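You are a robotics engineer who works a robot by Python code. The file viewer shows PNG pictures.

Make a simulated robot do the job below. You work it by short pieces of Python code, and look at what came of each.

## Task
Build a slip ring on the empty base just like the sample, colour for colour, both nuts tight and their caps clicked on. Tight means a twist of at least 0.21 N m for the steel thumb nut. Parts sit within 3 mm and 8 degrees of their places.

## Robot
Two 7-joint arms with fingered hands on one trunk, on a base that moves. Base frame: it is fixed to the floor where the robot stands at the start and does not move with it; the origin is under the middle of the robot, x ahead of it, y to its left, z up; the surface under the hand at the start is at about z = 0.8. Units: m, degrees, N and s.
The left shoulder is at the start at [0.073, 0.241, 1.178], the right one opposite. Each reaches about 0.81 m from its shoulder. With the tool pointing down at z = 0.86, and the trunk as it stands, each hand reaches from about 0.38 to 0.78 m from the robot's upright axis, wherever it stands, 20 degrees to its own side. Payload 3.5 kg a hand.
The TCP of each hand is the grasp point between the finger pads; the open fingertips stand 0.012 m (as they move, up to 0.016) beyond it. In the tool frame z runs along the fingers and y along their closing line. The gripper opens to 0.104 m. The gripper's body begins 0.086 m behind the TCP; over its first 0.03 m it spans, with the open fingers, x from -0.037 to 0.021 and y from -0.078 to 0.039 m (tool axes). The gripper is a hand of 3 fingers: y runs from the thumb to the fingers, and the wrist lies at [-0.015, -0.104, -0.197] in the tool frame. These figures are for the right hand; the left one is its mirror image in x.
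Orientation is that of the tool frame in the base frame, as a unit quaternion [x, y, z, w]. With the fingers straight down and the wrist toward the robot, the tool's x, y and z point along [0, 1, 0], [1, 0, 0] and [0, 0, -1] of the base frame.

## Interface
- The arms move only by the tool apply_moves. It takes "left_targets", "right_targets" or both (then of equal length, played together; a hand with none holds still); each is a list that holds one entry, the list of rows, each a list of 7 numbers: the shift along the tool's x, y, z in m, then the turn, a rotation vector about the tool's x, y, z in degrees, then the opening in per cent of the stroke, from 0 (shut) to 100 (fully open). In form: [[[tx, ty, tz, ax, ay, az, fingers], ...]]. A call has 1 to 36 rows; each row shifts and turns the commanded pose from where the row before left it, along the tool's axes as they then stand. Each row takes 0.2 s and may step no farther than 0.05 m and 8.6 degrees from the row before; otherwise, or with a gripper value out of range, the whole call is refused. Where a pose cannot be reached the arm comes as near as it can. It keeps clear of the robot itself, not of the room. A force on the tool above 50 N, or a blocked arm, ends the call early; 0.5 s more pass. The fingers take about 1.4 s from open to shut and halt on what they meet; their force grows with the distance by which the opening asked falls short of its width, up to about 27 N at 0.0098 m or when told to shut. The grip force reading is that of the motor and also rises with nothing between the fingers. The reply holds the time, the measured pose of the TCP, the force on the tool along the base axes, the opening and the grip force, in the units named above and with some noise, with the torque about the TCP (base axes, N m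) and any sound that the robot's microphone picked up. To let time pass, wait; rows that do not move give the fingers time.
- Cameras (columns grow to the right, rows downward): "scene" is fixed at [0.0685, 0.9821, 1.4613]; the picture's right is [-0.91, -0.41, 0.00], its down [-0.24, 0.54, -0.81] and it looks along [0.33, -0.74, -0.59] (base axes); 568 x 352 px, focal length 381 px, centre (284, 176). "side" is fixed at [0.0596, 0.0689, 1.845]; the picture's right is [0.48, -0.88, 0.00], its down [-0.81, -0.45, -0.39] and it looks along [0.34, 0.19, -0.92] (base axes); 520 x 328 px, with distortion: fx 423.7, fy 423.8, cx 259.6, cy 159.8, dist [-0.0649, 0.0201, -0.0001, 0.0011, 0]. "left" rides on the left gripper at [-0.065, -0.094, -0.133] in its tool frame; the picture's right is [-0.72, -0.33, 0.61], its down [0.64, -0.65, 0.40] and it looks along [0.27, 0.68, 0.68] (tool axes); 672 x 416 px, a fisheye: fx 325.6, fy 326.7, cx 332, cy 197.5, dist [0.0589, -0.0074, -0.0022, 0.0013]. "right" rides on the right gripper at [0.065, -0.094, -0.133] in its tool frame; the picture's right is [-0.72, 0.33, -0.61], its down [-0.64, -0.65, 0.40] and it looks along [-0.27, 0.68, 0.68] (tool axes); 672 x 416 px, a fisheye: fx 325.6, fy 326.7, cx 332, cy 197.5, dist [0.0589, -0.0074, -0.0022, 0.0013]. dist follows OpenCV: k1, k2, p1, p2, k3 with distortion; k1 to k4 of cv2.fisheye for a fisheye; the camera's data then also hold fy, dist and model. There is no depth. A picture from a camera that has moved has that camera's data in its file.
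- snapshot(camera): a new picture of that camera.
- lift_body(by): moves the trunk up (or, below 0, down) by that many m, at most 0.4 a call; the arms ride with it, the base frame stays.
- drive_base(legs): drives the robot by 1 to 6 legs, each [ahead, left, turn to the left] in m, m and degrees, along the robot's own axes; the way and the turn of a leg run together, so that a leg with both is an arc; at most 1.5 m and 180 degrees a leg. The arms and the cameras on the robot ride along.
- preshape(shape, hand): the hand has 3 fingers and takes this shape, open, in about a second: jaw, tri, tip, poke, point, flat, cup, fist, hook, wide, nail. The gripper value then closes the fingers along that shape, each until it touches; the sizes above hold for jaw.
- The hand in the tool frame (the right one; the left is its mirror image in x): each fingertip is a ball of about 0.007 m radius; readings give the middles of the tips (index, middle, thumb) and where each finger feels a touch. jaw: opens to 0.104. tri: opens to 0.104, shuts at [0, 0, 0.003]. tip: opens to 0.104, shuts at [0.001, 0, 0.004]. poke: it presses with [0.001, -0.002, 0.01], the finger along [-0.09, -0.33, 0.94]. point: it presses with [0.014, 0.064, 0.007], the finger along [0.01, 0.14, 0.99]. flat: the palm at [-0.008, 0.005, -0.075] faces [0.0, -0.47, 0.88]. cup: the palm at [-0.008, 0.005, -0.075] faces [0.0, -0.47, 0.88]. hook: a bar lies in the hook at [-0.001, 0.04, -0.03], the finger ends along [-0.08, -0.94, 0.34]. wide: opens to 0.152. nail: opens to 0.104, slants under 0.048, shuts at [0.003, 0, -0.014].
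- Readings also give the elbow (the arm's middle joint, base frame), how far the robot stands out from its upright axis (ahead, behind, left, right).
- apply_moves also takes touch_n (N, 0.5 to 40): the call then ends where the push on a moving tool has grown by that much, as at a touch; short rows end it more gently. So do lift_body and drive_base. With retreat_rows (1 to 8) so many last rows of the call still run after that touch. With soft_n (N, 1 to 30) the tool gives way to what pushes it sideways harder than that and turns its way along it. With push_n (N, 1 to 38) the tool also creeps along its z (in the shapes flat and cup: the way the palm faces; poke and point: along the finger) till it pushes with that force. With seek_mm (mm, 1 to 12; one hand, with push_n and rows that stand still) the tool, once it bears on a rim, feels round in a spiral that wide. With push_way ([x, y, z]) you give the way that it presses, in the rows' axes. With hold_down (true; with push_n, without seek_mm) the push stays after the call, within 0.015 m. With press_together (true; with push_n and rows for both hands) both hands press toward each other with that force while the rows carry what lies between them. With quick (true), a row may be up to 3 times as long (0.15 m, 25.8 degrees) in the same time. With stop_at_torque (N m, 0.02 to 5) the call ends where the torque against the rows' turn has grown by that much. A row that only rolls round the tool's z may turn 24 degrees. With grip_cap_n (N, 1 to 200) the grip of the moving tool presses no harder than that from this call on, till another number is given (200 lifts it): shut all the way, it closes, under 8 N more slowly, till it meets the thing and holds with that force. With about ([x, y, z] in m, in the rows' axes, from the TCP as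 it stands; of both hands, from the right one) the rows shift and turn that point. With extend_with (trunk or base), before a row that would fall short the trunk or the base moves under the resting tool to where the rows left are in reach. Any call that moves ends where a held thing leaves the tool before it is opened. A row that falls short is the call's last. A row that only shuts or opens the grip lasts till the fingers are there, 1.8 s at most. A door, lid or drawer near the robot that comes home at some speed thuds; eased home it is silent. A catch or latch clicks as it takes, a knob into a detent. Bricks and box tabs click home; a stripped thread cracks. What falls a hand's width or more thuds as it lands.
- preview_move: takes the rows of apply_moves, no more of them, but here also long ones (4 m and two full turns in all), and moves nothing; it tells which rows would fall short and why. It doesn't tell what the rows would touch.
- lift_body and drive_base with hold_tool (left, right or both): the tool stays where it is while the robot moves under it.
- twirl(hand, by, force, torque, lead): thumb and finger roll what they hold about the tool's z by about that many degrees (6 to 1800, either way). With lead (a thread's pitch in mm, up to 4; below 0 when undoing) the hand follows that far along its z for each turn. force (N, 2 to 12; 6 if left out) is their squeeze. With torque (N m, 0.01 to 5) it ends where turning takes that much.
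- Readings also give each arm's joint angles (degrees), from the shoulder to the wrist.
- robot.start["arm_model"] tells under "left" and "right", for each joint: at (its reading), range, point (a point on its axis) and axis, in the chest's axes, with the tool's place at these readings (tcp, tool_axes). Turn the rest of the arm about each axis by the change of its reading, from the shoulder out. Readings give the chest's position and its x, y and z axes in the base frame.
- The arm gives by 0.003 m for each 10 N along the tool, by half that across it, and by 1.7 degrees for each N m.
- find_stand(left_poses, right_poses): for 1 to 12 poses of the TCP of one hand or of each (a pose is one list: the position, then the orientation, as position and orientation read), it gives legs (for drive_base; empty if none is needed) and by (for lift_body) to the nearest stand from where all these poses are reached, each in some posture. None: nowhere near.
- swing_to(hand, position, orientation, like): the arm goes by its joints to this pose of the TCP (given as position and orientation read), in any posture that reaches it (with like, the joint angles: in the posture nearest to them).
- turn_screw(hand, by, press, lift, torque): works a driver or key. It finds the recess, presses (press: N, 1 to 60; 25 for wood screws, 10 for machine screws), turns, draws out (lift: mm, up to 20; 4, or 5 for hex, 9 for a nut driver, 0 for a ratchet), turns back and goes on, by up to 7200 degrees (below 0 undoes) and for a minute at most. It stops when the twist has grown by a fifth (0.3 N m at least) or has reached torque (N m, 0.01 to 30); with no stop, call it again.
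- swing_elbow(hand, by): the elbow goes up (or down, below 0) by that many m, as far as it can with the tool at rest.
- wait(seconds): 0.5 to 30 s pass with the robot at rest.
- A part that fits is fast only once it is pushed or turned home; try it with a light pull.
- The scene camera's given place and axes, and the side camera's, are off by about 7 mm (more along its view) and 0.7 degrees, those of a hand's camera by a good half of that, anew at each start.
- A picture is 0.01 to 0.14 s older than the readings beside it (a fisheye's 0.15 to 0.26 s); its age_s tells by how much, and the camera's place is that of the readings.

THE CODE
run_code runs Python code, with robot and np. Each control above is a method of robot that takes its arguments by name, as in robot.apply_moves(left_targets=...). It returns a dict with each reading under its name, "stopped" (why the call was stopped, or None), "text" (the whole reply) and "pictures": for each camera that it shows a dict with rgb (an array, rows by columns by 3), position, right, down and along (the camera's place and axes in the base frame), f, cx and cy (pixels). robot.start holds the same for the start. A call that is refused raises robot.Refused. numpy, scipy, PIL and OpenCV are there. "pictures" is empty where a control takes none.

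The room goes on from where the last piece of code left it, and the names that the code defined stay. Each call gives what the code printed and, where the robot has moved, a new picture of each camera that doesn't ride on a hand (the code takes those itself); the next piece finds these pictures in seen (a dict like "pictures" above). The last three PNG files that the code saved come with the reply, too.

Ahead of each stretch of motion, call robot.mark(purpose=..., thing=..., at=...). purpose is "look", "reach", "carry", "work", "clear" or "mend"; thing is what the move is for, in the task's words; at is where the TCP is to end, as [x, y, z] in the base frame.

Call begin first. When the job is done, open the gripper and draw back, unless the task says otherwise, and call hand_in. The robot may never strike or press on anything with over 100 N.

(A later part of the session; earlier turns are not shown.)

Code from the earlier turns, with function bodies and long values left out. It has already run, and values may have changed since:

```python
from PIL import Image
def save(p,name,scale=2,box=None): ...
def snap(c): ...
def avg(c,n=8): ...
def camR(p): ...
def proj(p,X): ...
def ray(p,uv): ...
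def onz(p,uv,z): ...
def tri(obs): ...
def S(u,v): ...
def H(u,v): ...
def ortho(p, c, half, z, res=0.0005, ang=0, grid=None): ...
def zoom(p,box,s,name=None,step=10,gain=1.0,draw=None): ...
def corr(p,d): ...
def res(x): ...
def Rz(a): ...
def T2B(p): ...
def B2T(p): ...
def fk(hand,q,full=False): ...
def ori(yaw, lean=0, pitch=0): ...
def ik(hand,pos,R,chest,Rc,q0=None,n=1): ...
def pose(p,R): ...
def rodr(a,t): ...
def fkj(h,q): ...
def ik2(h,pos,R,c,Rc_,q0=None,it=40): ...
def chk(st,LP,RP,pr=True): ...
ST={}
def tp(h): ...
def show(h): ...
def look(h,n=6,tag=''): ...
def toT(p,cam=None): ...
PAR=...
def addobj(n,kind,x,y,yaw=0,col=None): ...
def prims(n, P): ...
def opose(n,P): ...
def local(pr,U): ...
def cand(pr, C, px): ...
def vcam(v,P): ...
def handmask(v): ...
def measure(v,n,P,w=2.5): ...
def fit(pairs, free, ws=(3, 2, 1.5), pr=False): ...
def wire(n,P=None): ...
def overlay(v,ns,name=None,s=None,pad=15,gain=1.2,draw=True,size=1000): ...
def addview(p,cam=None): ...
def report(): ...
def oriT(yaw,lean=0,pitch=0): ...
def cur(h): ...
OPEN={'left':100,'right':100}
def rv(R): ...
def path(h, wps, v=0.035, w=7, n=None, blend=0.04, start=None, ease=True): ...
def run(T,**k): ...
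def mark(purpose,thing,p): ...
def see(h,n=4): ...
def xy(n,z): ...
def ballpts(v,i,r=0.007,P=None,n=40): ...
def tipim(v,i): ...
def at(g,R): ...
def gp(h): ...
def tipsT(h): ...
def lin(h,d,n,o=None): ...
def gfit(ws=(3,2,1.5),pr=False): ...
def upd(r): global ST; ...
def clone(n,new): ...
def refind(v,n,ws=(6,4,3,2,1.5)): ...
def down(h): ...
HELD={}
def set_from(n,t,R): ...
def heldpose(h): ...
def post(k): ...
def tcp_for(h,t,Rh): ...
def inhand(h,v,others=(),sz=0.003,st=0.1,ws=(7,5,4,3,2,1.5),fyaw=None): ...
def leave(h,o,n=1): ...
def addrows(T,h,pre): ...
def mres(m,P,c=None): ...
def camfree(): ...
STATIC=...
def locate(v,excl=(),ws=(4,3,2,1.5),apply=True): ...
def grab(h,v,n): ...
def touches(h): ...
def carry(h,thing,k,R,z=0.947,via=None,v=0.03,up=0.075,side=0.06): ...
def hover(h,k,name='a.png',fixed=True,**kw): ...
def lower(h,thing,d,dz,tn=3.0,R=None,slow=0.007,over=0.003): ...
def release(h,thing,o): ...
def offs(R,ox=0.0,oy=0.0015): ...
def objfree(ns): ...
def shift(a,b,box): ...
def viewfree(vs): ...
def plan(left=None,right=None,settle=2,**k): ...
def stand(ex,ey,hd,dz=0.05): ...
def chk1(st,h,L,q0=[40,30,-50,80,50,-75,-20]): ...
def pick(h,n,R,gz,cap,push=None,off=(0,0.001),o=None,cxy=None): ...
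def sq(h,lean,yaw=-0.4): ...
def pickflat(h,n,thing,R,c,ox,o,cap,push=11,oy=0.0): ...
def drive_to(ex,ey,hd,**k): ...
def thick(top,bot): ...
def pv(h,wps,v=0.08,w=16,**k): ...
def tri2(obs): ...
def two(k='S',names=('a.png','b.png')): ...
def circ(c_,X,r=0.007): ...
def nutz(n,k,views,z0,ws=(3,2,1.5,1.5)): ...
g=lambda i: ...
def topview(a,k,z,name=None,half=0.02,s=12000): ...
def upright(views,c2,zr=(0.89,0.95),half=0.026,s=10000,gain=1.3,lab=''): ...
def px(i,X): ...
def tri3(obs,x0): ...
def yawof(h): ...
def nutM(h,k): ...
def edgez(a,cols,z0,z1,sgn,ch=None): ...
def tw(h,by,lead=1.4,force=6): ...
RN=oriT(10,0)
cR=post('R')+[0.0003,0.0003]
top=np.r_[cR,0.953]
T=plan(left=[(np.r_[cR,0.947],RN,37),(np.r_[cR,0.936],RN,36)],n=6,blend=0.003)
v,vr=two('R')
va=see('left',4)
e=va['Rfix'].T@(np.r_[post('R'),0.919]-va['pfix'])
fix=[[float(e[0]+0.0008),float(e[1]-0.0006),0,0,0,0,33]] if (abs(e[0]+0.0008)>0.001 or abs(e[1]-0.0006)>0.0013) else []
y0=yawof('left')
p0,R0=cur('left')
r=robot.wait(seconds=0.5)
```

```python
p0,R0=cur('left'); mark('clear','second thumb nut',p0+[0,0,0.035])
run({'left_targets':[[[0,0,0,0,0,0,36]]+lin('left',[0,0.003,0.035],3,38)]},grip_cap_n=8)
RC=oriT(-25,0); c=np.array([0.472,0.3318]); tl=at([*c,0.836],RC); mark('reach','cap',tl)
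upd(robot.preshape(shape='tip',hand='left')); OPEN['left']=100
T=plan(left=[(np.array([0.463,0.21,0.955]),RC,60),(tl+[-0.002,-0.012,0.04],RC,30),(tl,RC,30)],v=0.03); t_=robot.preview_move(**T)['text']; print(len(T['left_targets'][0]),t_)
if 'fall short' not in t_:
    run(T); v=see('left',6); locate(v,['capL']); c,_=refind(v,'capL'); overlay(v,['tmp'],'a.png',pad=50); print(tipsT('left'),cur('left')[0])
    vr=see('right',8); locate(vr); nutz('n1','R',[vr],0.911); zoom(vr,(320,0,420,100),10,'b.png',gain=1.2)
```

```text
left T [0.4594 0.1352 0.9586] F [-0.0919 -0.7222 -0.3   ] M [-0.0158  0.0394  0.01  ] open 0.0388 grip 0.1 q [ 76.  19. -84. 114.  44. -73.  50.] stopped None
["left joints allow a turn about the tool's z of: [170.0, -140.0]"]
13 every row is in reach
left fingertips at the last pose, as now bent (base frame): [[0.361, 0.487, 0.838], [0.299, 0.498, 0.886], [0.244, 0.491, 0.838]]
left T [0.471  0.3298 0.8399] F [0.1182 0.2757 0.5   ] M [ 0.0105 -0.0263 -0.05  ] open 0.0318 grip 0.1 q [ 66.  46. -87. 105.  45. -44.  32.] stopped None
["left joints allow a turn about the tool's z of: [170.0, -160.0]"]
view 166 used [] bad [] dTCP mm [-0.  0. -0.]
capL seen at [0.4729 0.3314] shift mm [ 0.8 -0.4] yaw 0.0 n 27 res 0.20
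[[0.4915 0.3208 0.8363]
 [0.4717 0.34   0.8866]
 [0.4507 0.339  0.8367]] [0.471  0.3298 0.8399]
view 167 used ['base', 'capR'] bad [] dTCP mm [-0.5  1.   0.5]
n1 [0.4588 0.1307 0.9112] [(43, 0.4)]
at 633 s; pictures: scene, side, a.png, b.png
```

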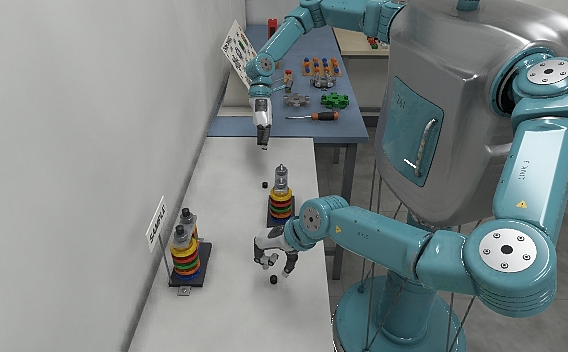

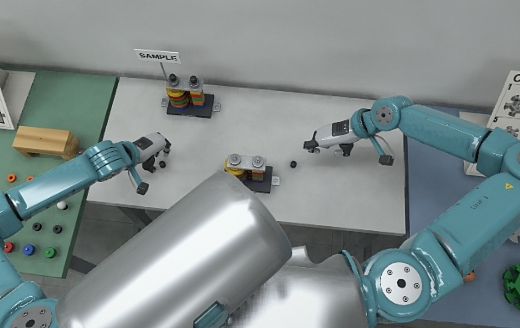

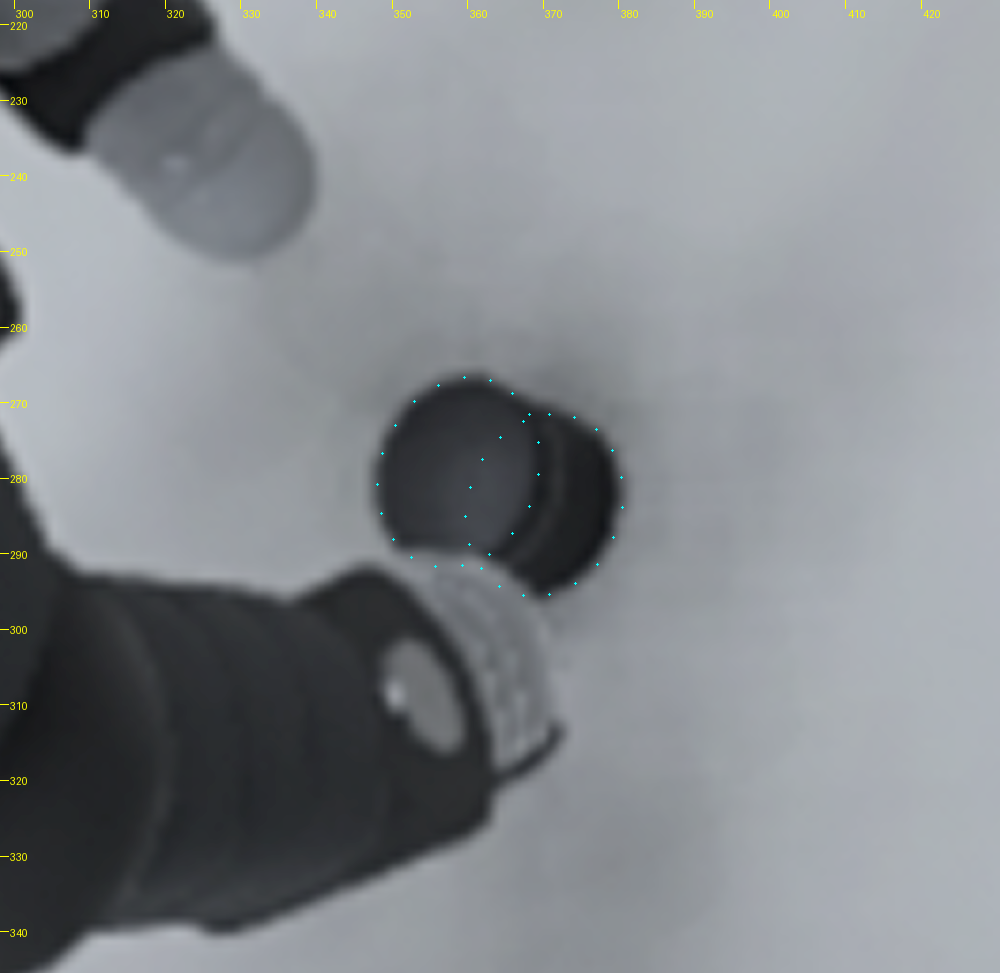

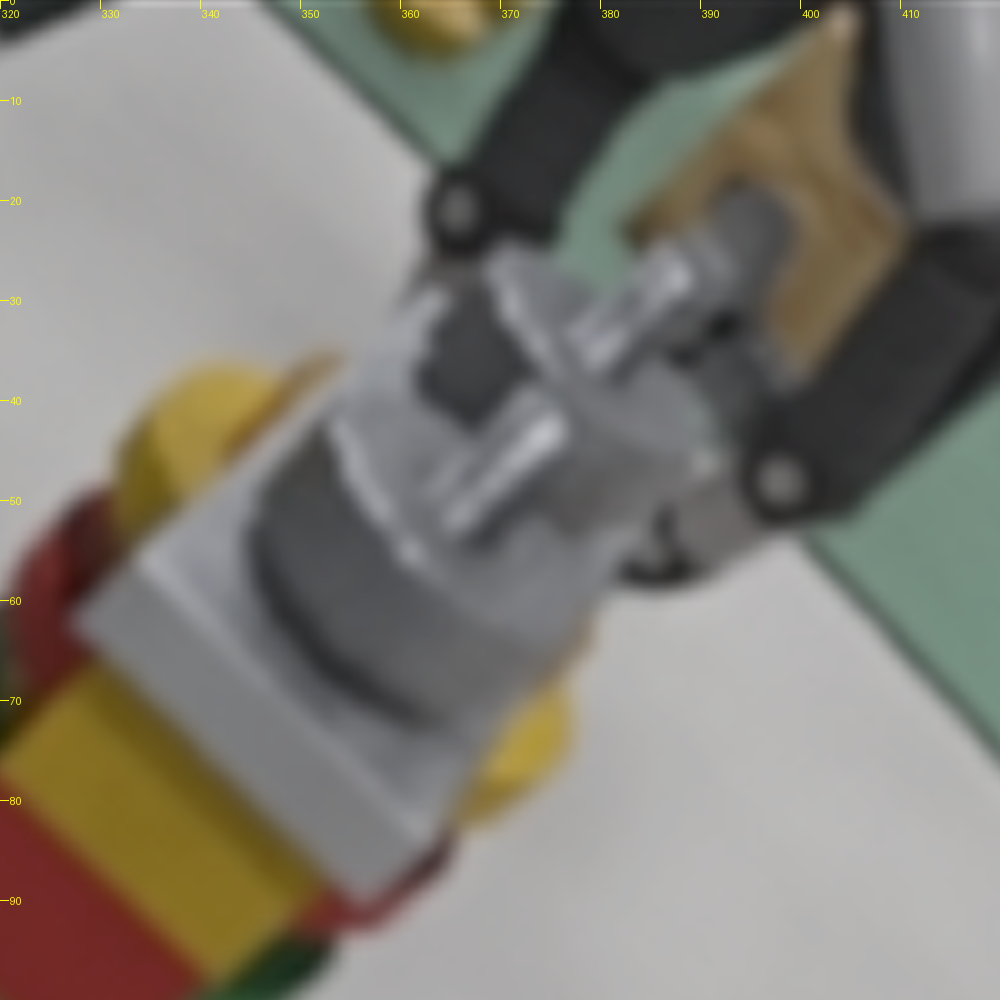

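```python
PAR['capL.x'],PAR['capL.y']=c
tg=at(np.r_[c+offs(RC,0.0005,0.0005),0.8088],RC); p0=cur('left')[0]; mark('reach','cap',tg)
run({'left_targets':[path('left',[(np.r_[tg[:2],p0[2]-0.012],RC,28),(tg,RC,26)],v=0.007,blend=0.003)[0]+[[0]*6+[26]]*2]})
v=see('left',4); locate(v,['capL']); c2,_=refind(v,'capL'); p0,R0=cur('left'); e=R0.T@(np.r_[c2,0.809]-p0); print(e,ST['left_fingertips'])
fix=[[float(e[0]+0.0006),0,0,0,0,0,26]] if abs(e[0]+0.0006)>0.0009 else []
run({'left_targets':[fix+[[0]*7]*3]},grip_cap_n=8); touches('left')
v=see('left',4); locate(v,['capL']); PAR['capL.x'],PAR['capL.y']=c2; grab('left',v,'capL'); overlay(v,['hleft'],'a.png',pad=40)
```

```text
left T [0.4725 0.3331 0.8144] F [0.6697 0.801  0.8   ] M [ 0.0013 -0.0223  0.04  ] open 0.0284 grip 0.0 q [ 63.  45. -88. 101.  44. -40.  30.] stopped None
["left joints allow a turn about the tool's z of: [20.0, -170.0]"]
view 168 used [] bad [] dTCP mm [0. 0. 0.]
capL seen at [0.4718 0.3334] shift mm [-1.1  2. ] yaw 0.0 n 32 res 0.23
[-0.     -0.0008  0.0054] [[-0.001, 0.021, 0.0044], [0.0096, -0.0038, -0.0467], [-0.0001, -0.021, 0.0029]]
left T [0.4725 0.3332 0.8145] F [ 0.2101  0.2363 -0.6   ] M [-0.0315  0.0026 -0.02  ] open 0.0128 grip 8.0 q [ 63.  45. -88. 101.  44. -40.  30.] stopped None
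["left joints allow a turn about the tool's z of: [20.0, -170.0]"]
touch [[0.0008, 0.0055, 0.0036], None, [-0.0002, -0.0089, 0.0022]] tips [[-0.0003, 0.0094, 0.0036], [0.0094, -0.0031, -0.0551], [-0.0002, -0.015, 0.002]]
view 169 used [] bad [] dTCP mm [0. 0. 0.]
capL seen at [0.4698 0.3349] shift mm [-2.   1.5] yaw 0.0 n 12 res 0.13
in hand [ 0.0004 -0.0031  0.0139]
at 637 s; pictures: scene, side, a.png
```

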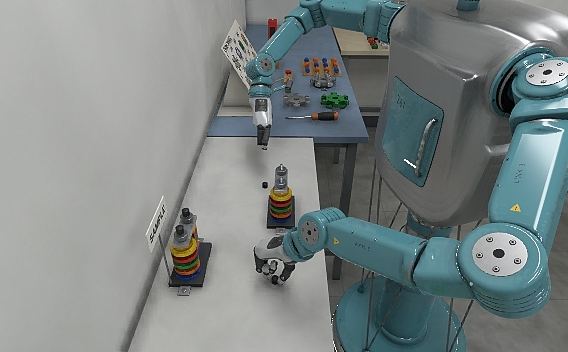

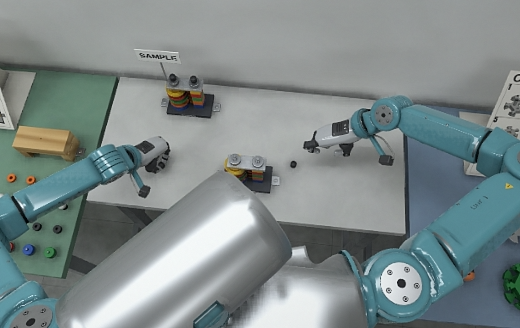

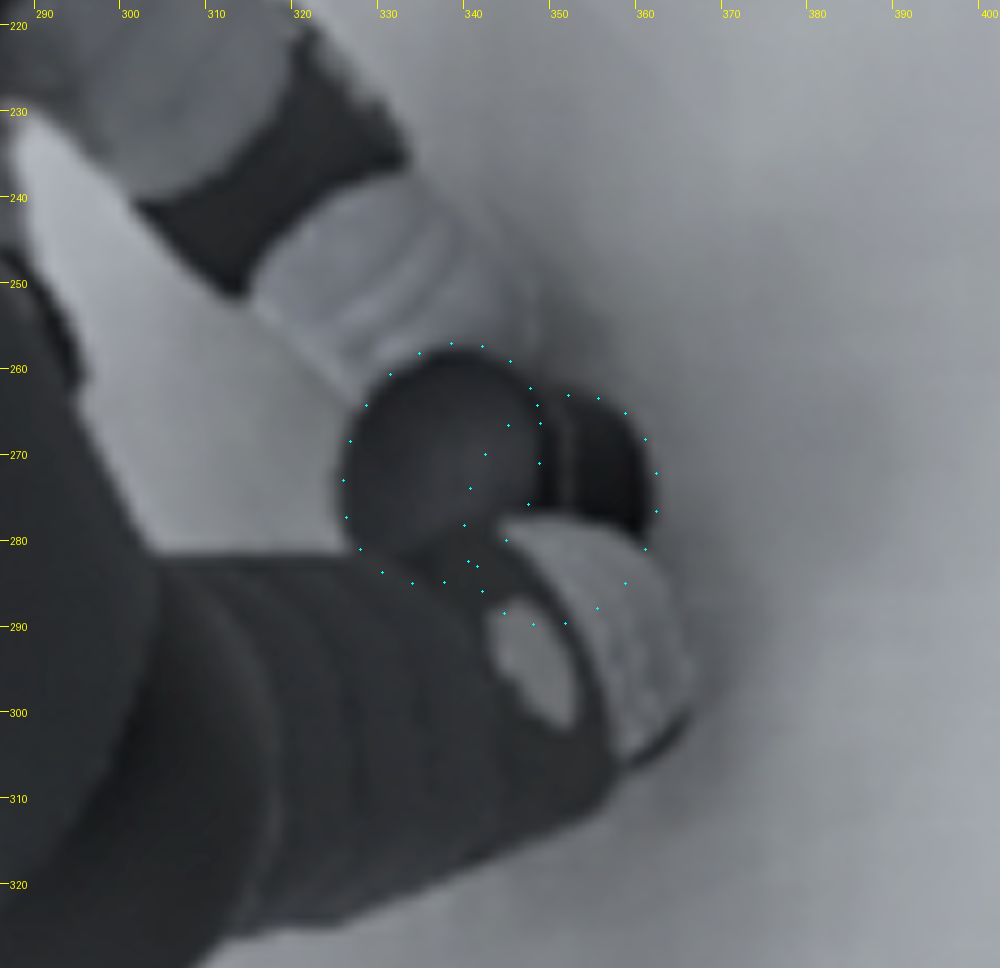

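```python
RN=oriT(-15,0); p0,R0=cur('left'); STATIC[:]=['base','capR']
tgt=tcp_for('left',[*post('R'),0.9445],RN); print(tgt)
wps=[(p0+[0,-0.003,0.03],None,0),(np.array([0.466,0.25,0.925]),oriT(-20,0),0),(tgt+[0.002,0.035,0.014],RN,0),(tgt,RN,0)]
T=plan(left=wps,v=0.028); t_=robot.preview_move(**T)['text']; print(len(T['left_targets'][0]),t_)
if 'fall short' not in t_:
    mark('carry','cap',tgt); run(T); touches('left')
    v,vr=two('R'); t,Rr=inhand('left',v,[vr],sz=0.002,st=0.05); print(((post('R')-t[:2])*1000).round(1),HELD['left'][0], t+Rr@[0,0,PAR['cH']])
    Image.fromarray(np.hstack([upright([a],post('R'),zr=(0.915,0.97),half=0.022,s=11000,lab=a['cam']) for a in (v,vr)])).save('c.png')
```

```text
[0.4616 0.1295 0.9584]
14 every row is in reach
left fingertips at the last pose, as now bent (base frame): [[0.384, 0.301, 0.954], [0.37, 0.309, 1.013], [0.359, 0.298, 0.956]]
left T [0.4622 0.1292 0.9587] F [ 0.3939  0.1576 -0.2   ] M [ 0.0407 -0.0066 -0.01  ] open 0.0128 grip 7.9 q [ 74.  14. -83. 114.  37. -84.  65.] stopped None
["left joints allow a turn about the tool's z of: [180.0, -120.0]"]
touch [[0.0003, 0.0058, 0.0023], None, [-0.0004, -0.0087, 0.0014]] tips [[-0.0003, 0.0094, 0.0036], [0.0085, -0.0016, -0.0577], [-0.0002, -0.015, 0.002]]
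view 170 used ['base', 'capR'] bad [] dTCP mm [-0.2 -0.6  0.2]
view 171 used ['base', 'capR'] bad [] dTCP mm [-0.4  0.9  0.4]
held [0.4571 0.1284 0.9487] tilt/yaw [ 1.1 -0.9 10. ] sd [0.4, 0.3, 0.3, 37.1, 42.2] [(13, 0.08), (18, 0.37)]
[1.6 2.3] [-0.0014 -0.0047  0.0102] [0.4569 0.1281 0.9614]
at 640 s; pictures: scene, side, b.png, a.png, c.png
```

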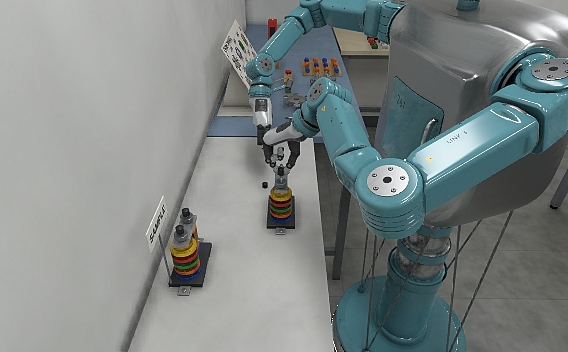

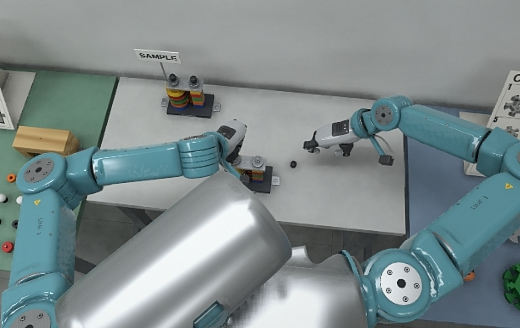

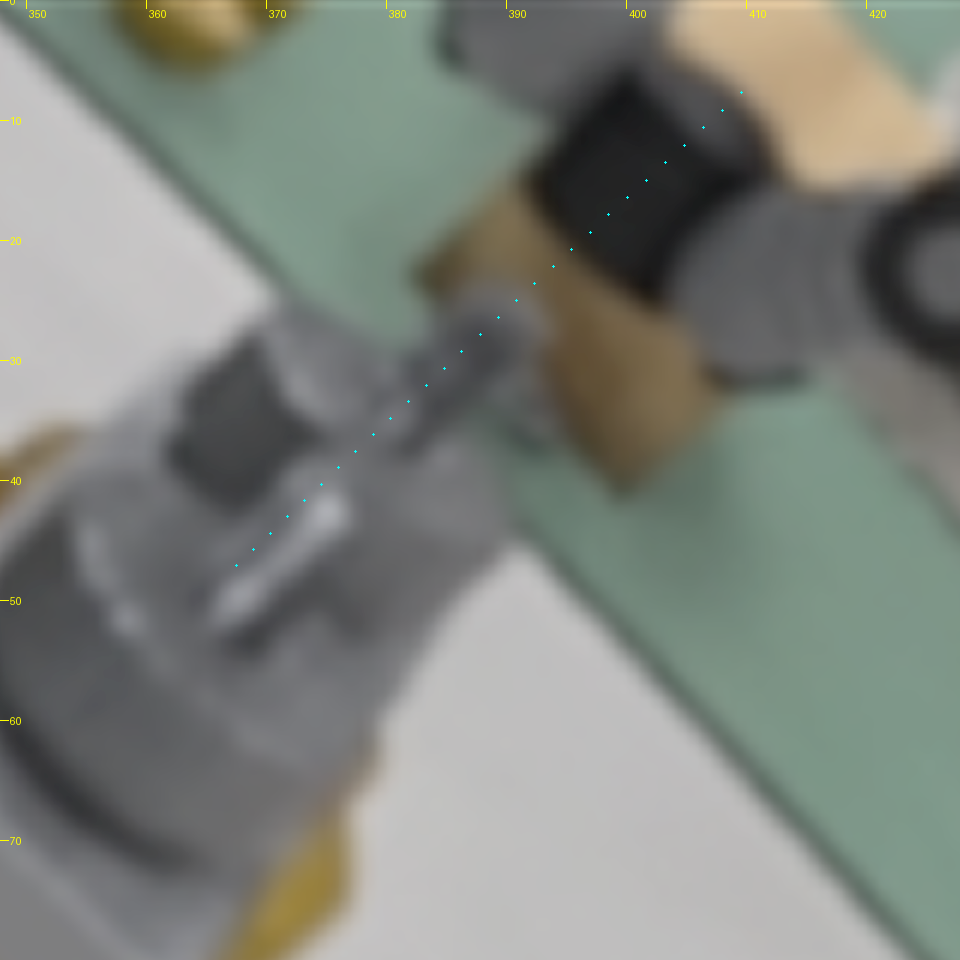

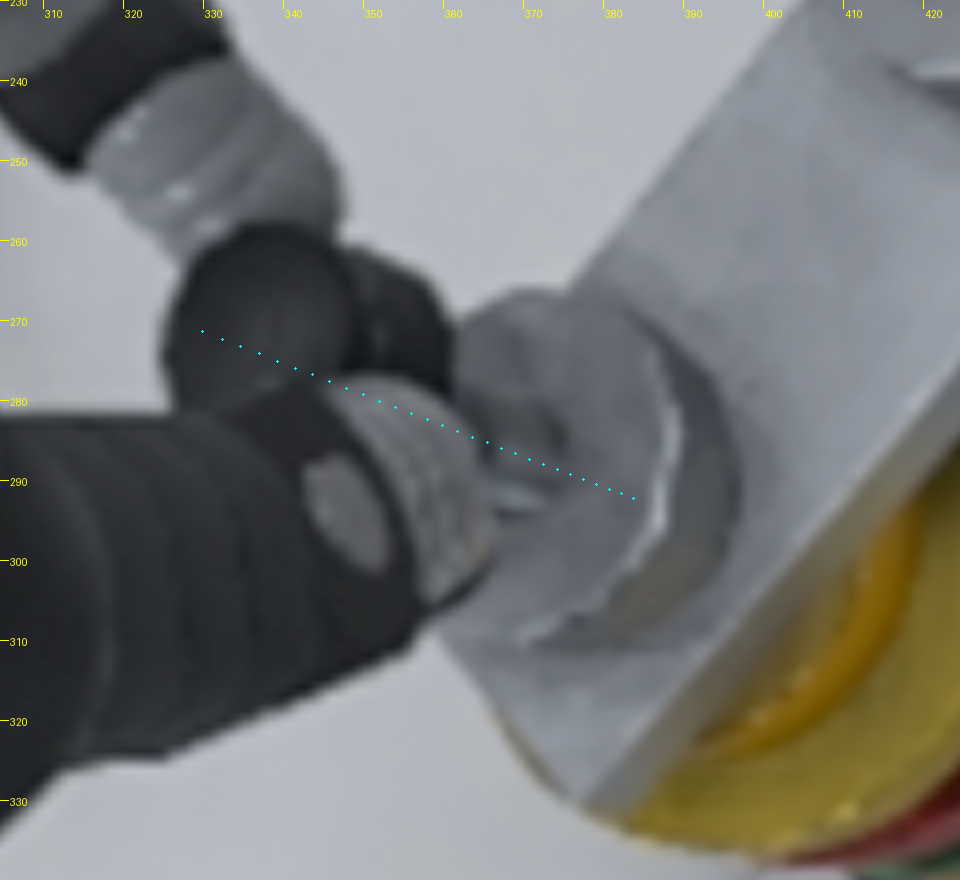

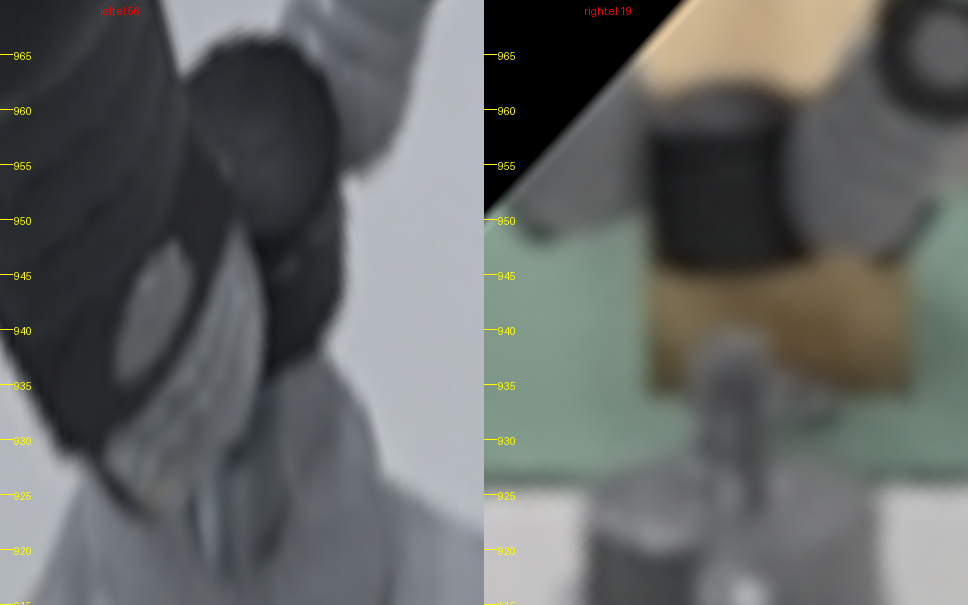

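```python
HELD['left']=(np.array([-0.0012,-0.0036,0.0114]),HELD['left'][1])
p0,R0=cur('left'); d=np.array([0.0003,0.0022]); mark('carry','cap',p0+np.r_[d,-0.018])
run({'left_targets':[lin('left',[*d,-0.005],2)+[[0]*7]*2]})
v,vr=two('R'); Image.fromarray(np.hstack([upright([a],post('R'),zr=(0.915,0.97),half=0.022,s=11000,lab=a['cam']) for a in (v,vr)])).save('c.png')
t,Rr=inhand('left',v,[vr],sz=0.002,st=0.05); print(((post('R')-t[:2])*1000).round(1))
```

```text
left T [0.463  0.1324 0.9517] F [-0.3939 -0.1576  0.2   ] M [-0.0197  0.0302  0.02  ] open 0.0128 grip 7.0 q [ 73.  15. -83. 114.  36. -83.  65.] stopped None
["left joints allow a turn about the tool's z of: [180.0, -120.0]"]
view 172 used ['base', 'capR'] bad [] dTCP mm [ 0.1  0.5 -0.1]
view 173 used ['base', 'capR'] bad [] dTCP mm [-0.5  1.   0.4]
held [0.4591 0.1311 0.9418] tilt/yaw [ 2.7 -1.3 10. ] sd [0.3, 0.3, 0.3, 37.9, 38.1] [(12, 0.14), (25, 0.45)]
[-0.4 -0.4]
at 640 s; pictures: scene, side, b.png, a.png, c.png
```

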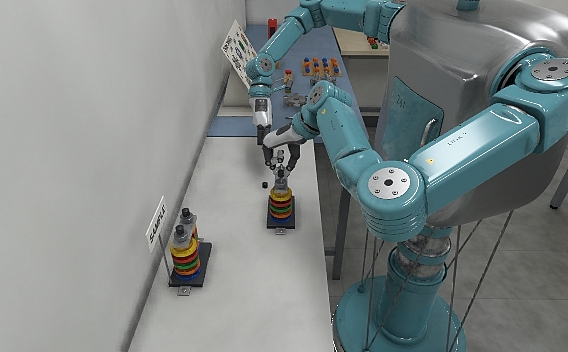

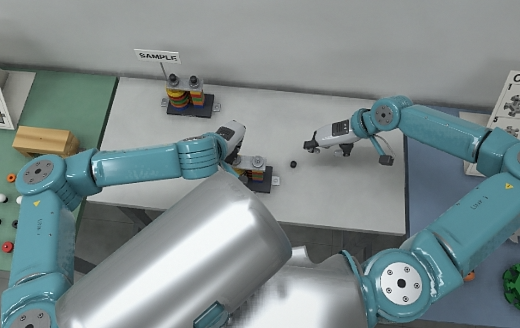

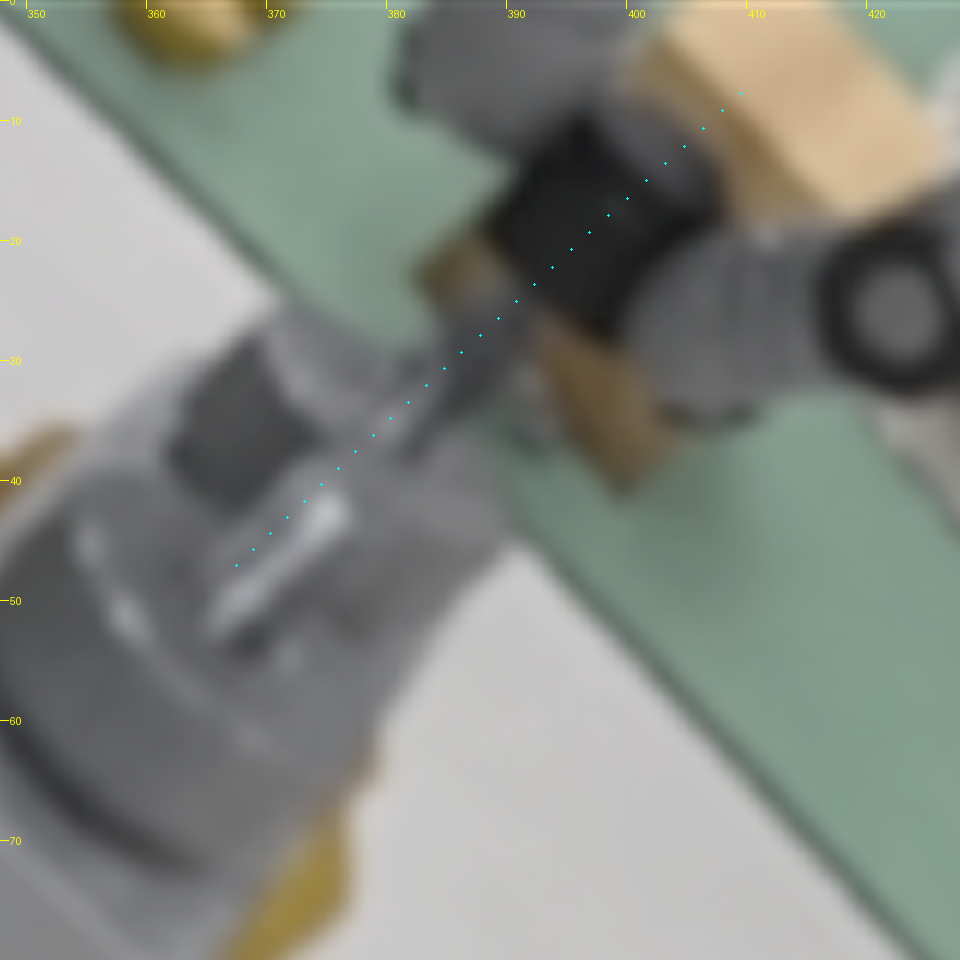

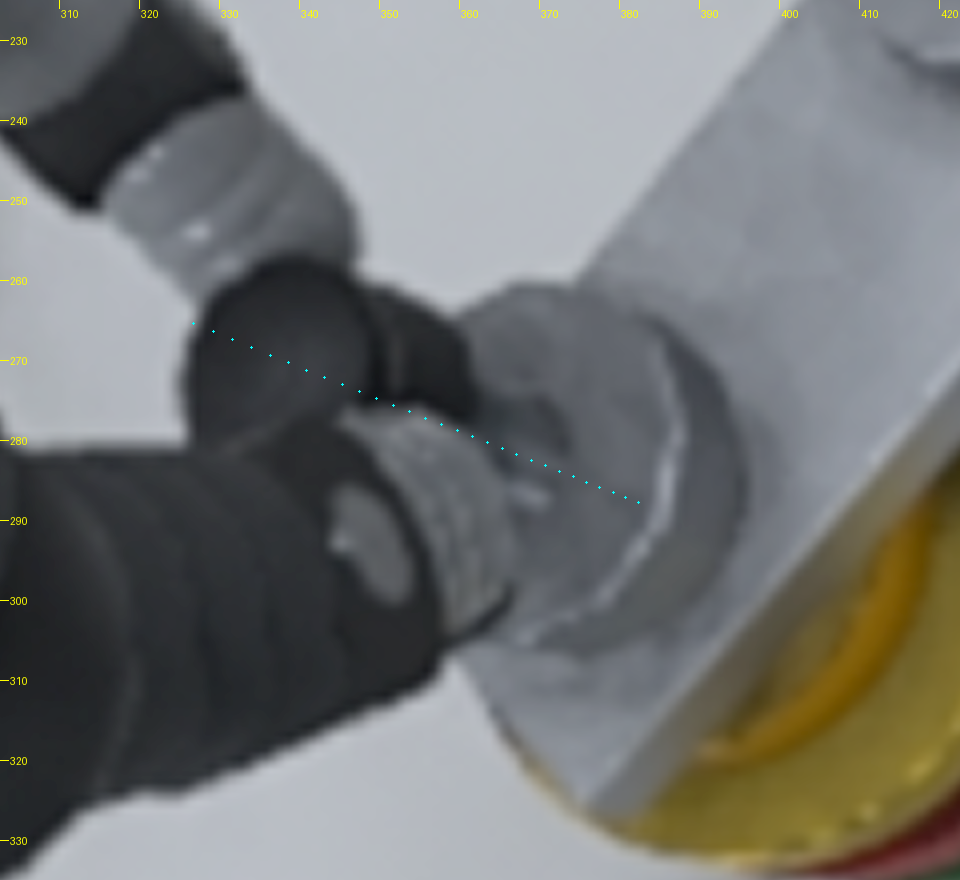

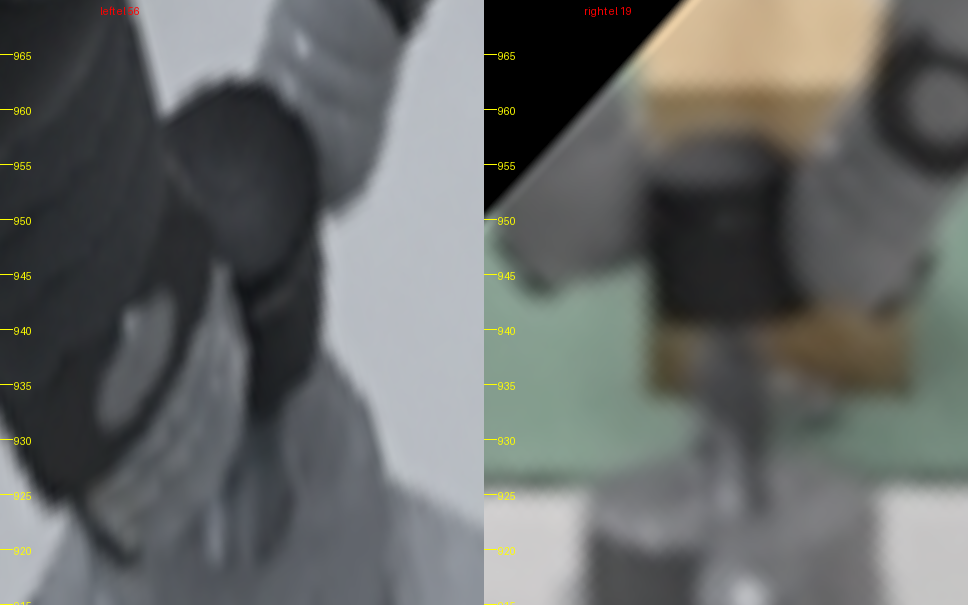

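```python
def sounds(): print([l for l in ST['text'].split('\n') if not l.startswith(('left_','right_','chest','robot x','stands','trunk','time'))])
mark('work','cap',cur('left')[0]+[0,0,-0.013])
run({'left_targets':[lin('left',[-0.0003,-0.0002,-0.002],1)+lin('left',[0,0,-0.0125],10)]},touch_n=5); touches('left'); sounds(); print(heldpose('left')[0])
v,vr=two('R'); Image.fromarray(np.hstack([upright([a],post('R'),zr=(0.91,0.965),half=0.022,s=11000,lab=a['cam']) for a in (v,vr)])).save('c.png')
```

```text
left T [0.462  0.131  0.9403] F [-0.2363  0.2101  3.2   ] M [ 0.0197 -0.0302  0.    ] open 0.0132 grip 7.9 q [ 72.  15. -84. 113.  34. -82.  65.] stopped None
["left joints allow a turn about the tool's z of: [170.0, -120.0]"]
touch [[0.0002, 0.0056, 0.0028], None, [-0.0009, -0.0091, 0.0018]] tips [[-0.0014, 0.01, 0.0039], [0.0085, -0.0016, -0.0577], [-0.0007, -0.0135, 0.0018]]
["left joints allow a turn about the tool's z of: [170.0, -120.0]"]
[0.458  0.1291 0.9305]
view 174 used ['base', 'capR'] bad [] dTCP mm [-0.4 -0.9 -0.4]
view 175 used ['base', 'capR'] bad [] dTCP mm [-0.5  1.1  0.4]
at 643 s; pictures: scene, side, b.png, a.png, c.png
```

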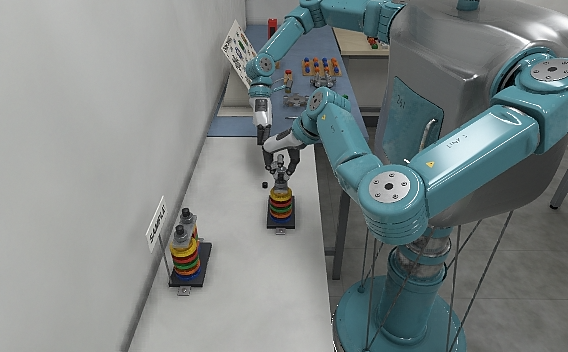

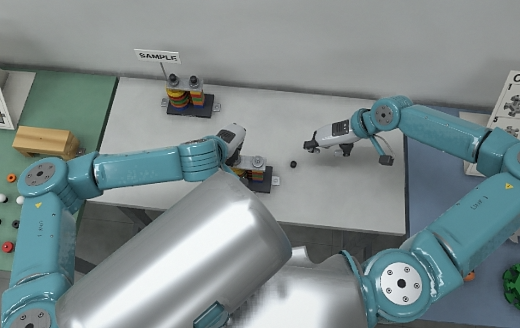

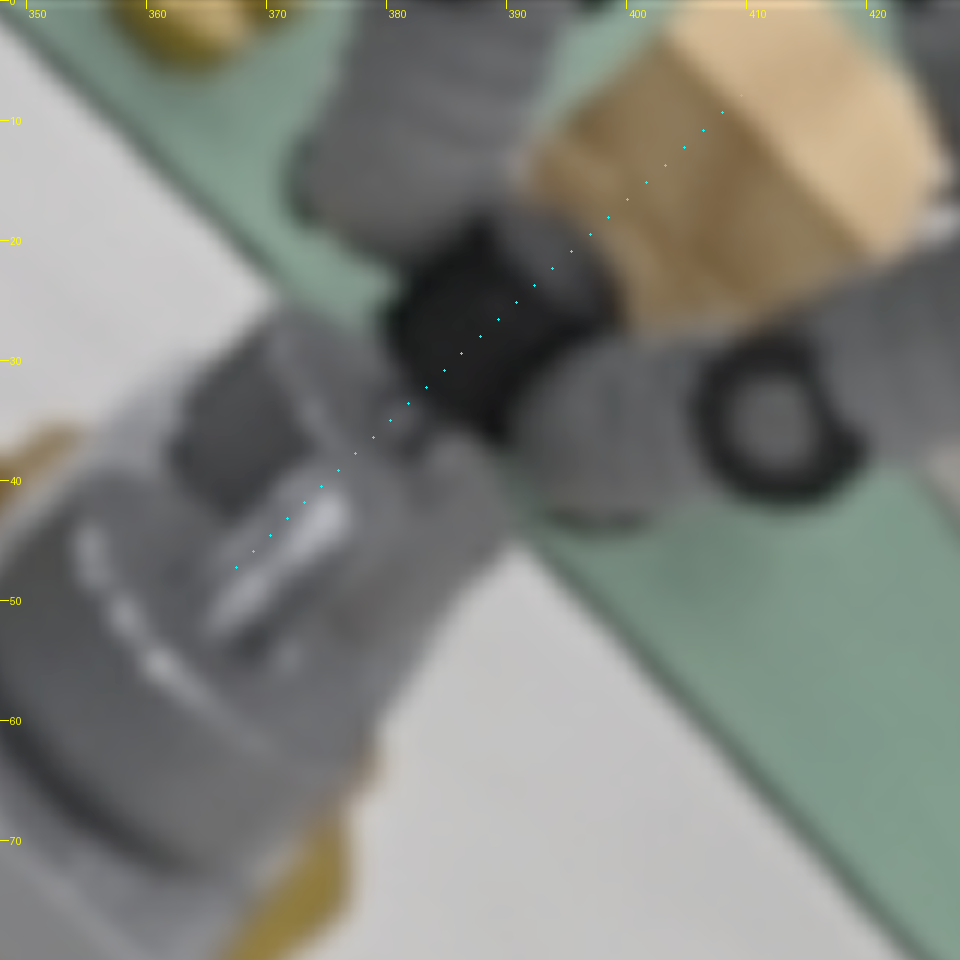

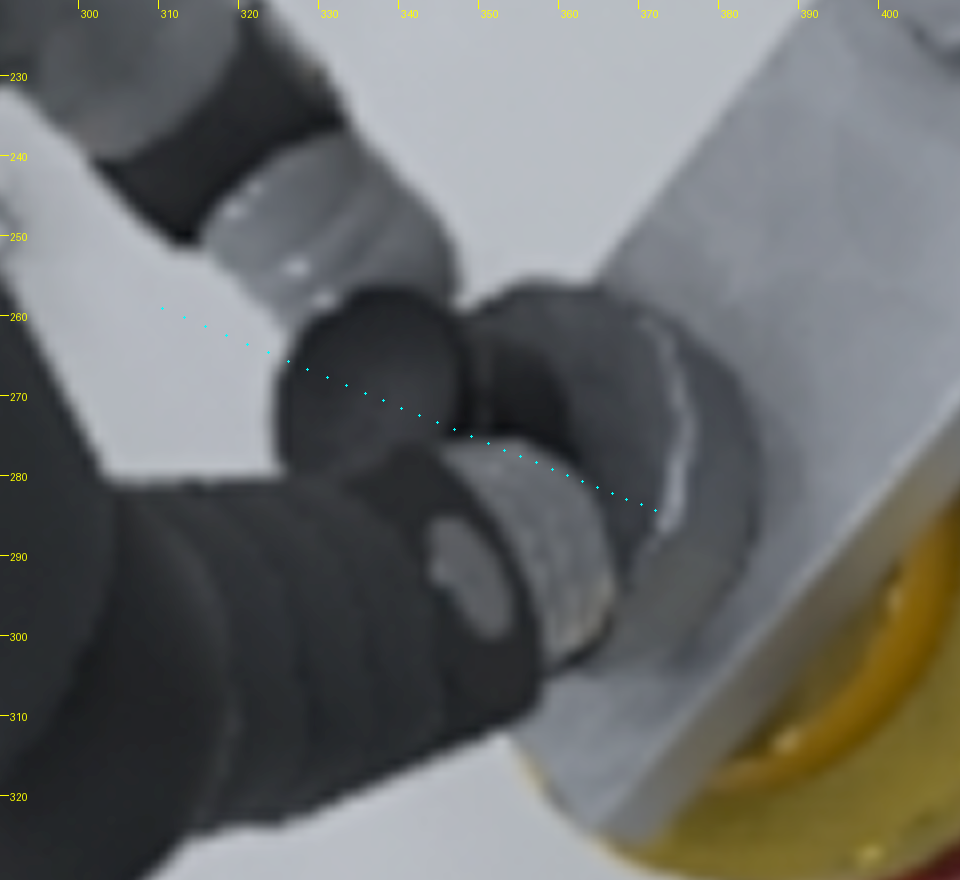

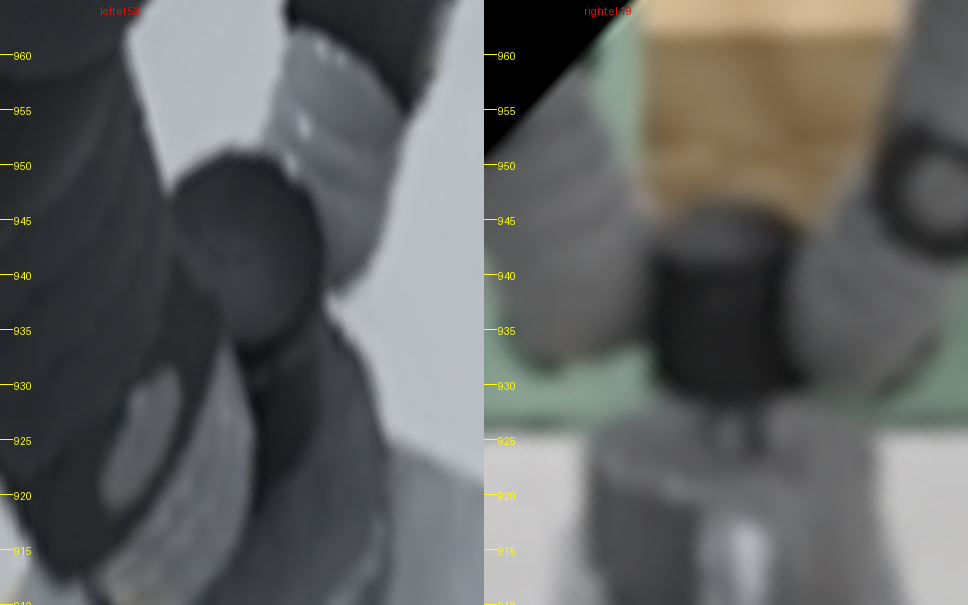

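```python
run({'left_targets':[[[0]*7]+lin('left',[0,0,-0.005],5,0)]},touch_n=15,grip_cap_n=16); touches('left'); sounds()
v,vr=two('R'); Image.fromarray(np.hstack([upright([a],post('R'),zr=(0.91,0.965),half=0.022,s=11000,lab=a['cam']) for a in (v,vr)])).save('c.png')
```

```text
left T [0.4637 0.1303 0.9378] F [-1.0242  1.4181  8.8   ] M [0.0223 0.0013 0.02  ] open 0.0117 grip 15.9 q [ 72.  15. -85. 112.  34. -81.  66.] stopped None
["left joints allow a turn about the tool's z of: [170.0, -120.0]"]
touch [[-0.0001, 0.0058, 0.003], None, [0.0002, -0.0094, 0.0027]] tips [[-0.0014, 0.01, 0.0039], [0.0085, -0.0016, -0.0577], [-0.0001, -0.0129, 0.0024]]
["left joints allow a turn about the tool's z of: [170.0, -120.0]"]
view 176 used ['base', 'capR'] bad [] dTCP mm [-0.2  0.3  0.2]
view 177 used ['base'] bad ['capR'] dTCP mm [-1.2  0.3 -0.3]
at 644 s; pictures: scene, side, b.png, a.png, c.png
```

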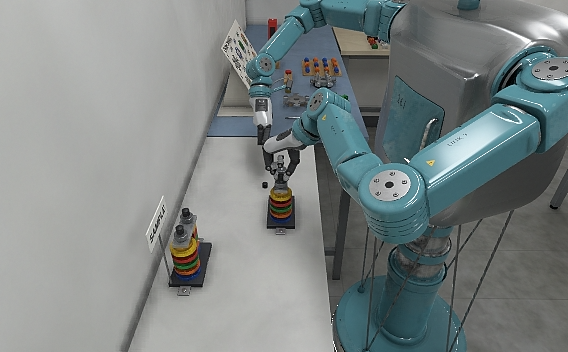

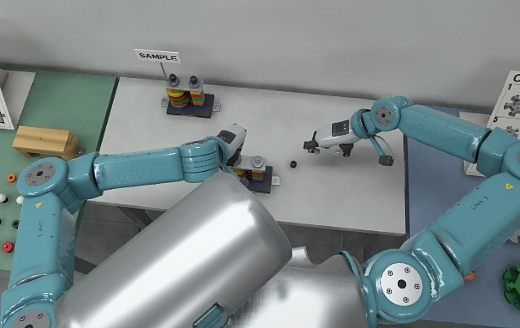

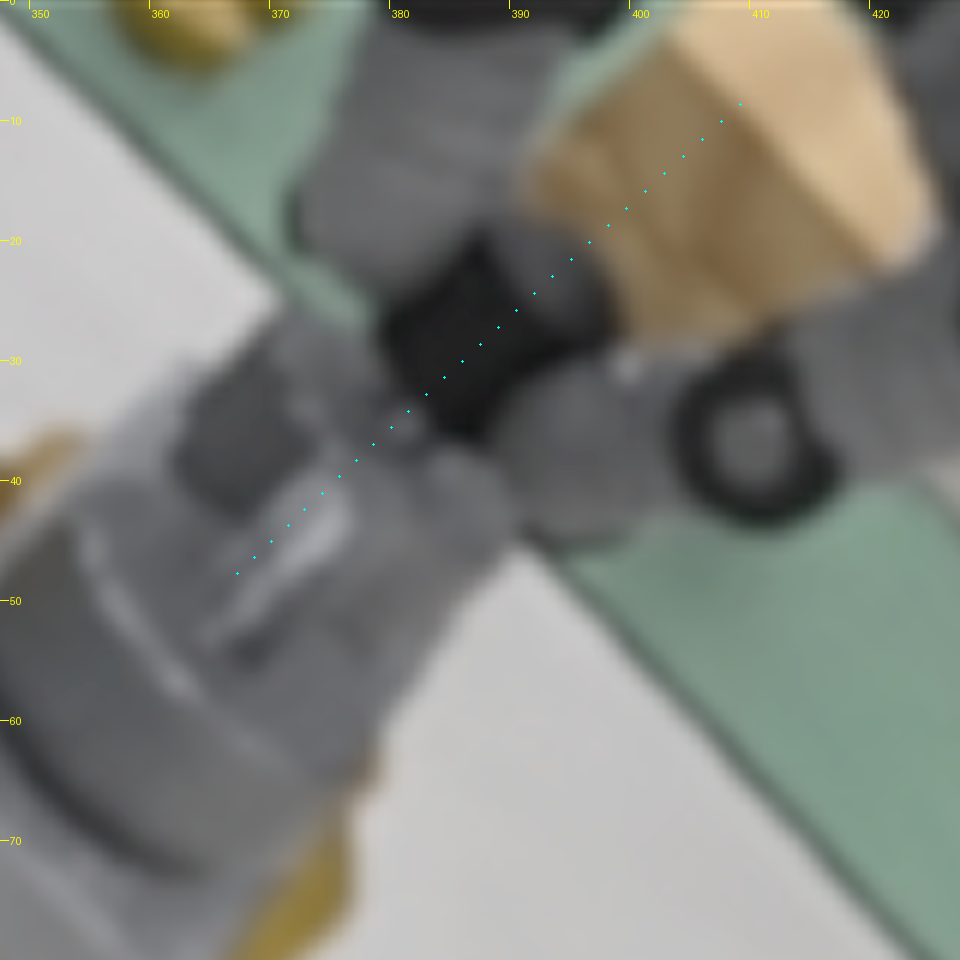

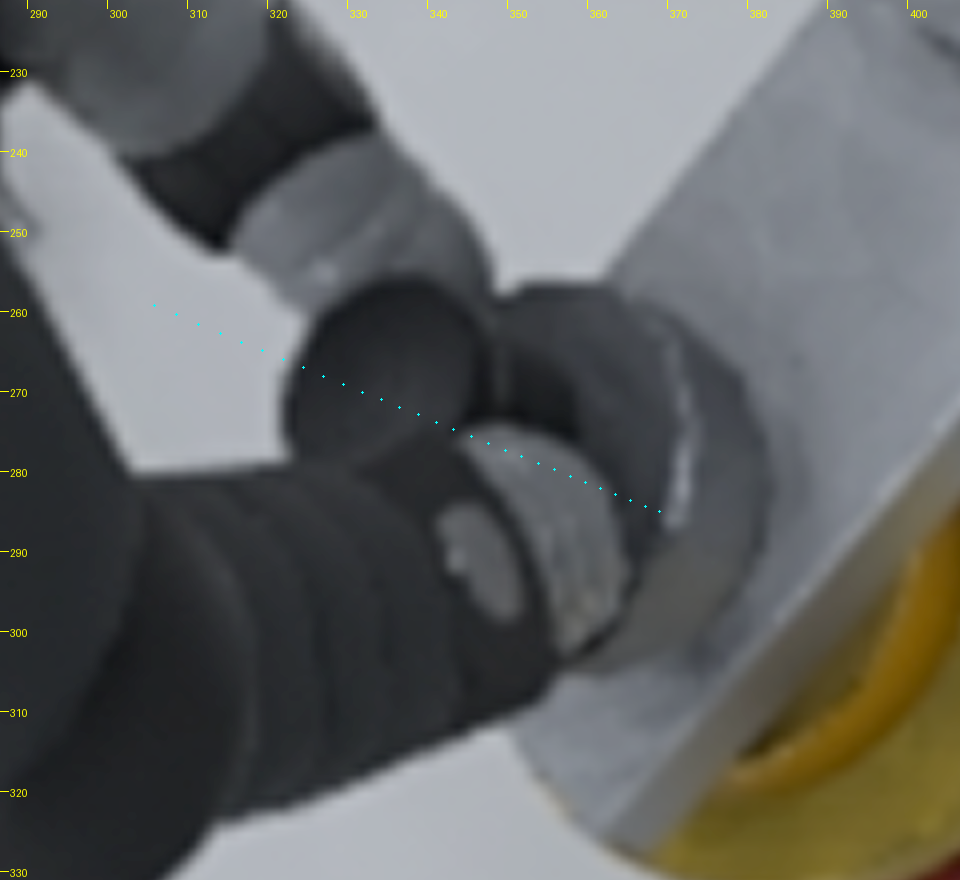

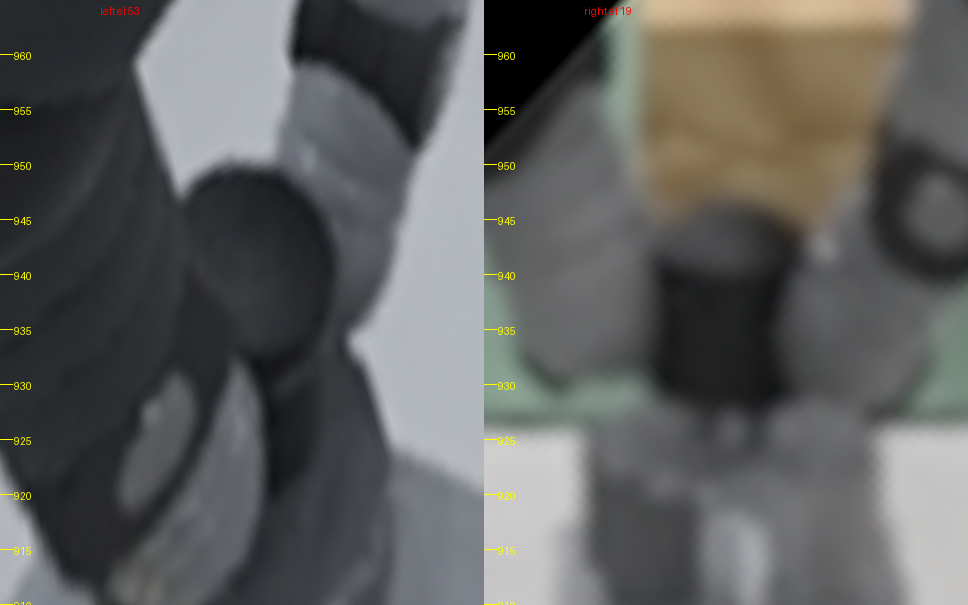

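```python
run({'left_targets':[lin('left',[-0.0008,0.001,0],1,0)+lin('left',[0,0,-0.005],5,0)]},touch_n=14,grip_cap_n=25); touches('left'); sounds()
v,vr=two('R'); Image.fromarray(np.hstack([upright([a],post('R'),zr=(0.91,0.965),half=0.022,s=11000,lab=a['cam']) for a in (v,vr)])).save('c.png')
```

```text
left T [0.4609 0.1296 0.9365] F [ 0.8535 -0.0394 15.1   ] M [-0.0118 -0.0276  0.    ] open 0.0101 grip 25.3 q [ 72.  15. -85. 113.  34. -81.  66.] stopped None
["left joints allow a turn about the tool's z of: [170.0, -120.0]", 'heard: snap']
touch [[-0.0009, 0.0055, 0.0032], None, [-0.0015, -0.0088, 0.0022]] tips [[-0.0014, 0.01, 0.0039], [0.0085, -0.0016, -0.0577], [-0.0001, -0.0129, 0.0024]]
["left joints allow a turn about the tool's z of: [170.0, -120.0]", 'heard: snap']
view 178 used ['base', 'capR'] bad [] dTCP mm [-0.4 -0.2  0.3]
view 179 used ['base'] bad ['capR'] dTCP mm [-1.3  0.3 -0.3]
at 646 s; pictures: scene, side, b.png, a.png, c.png
```

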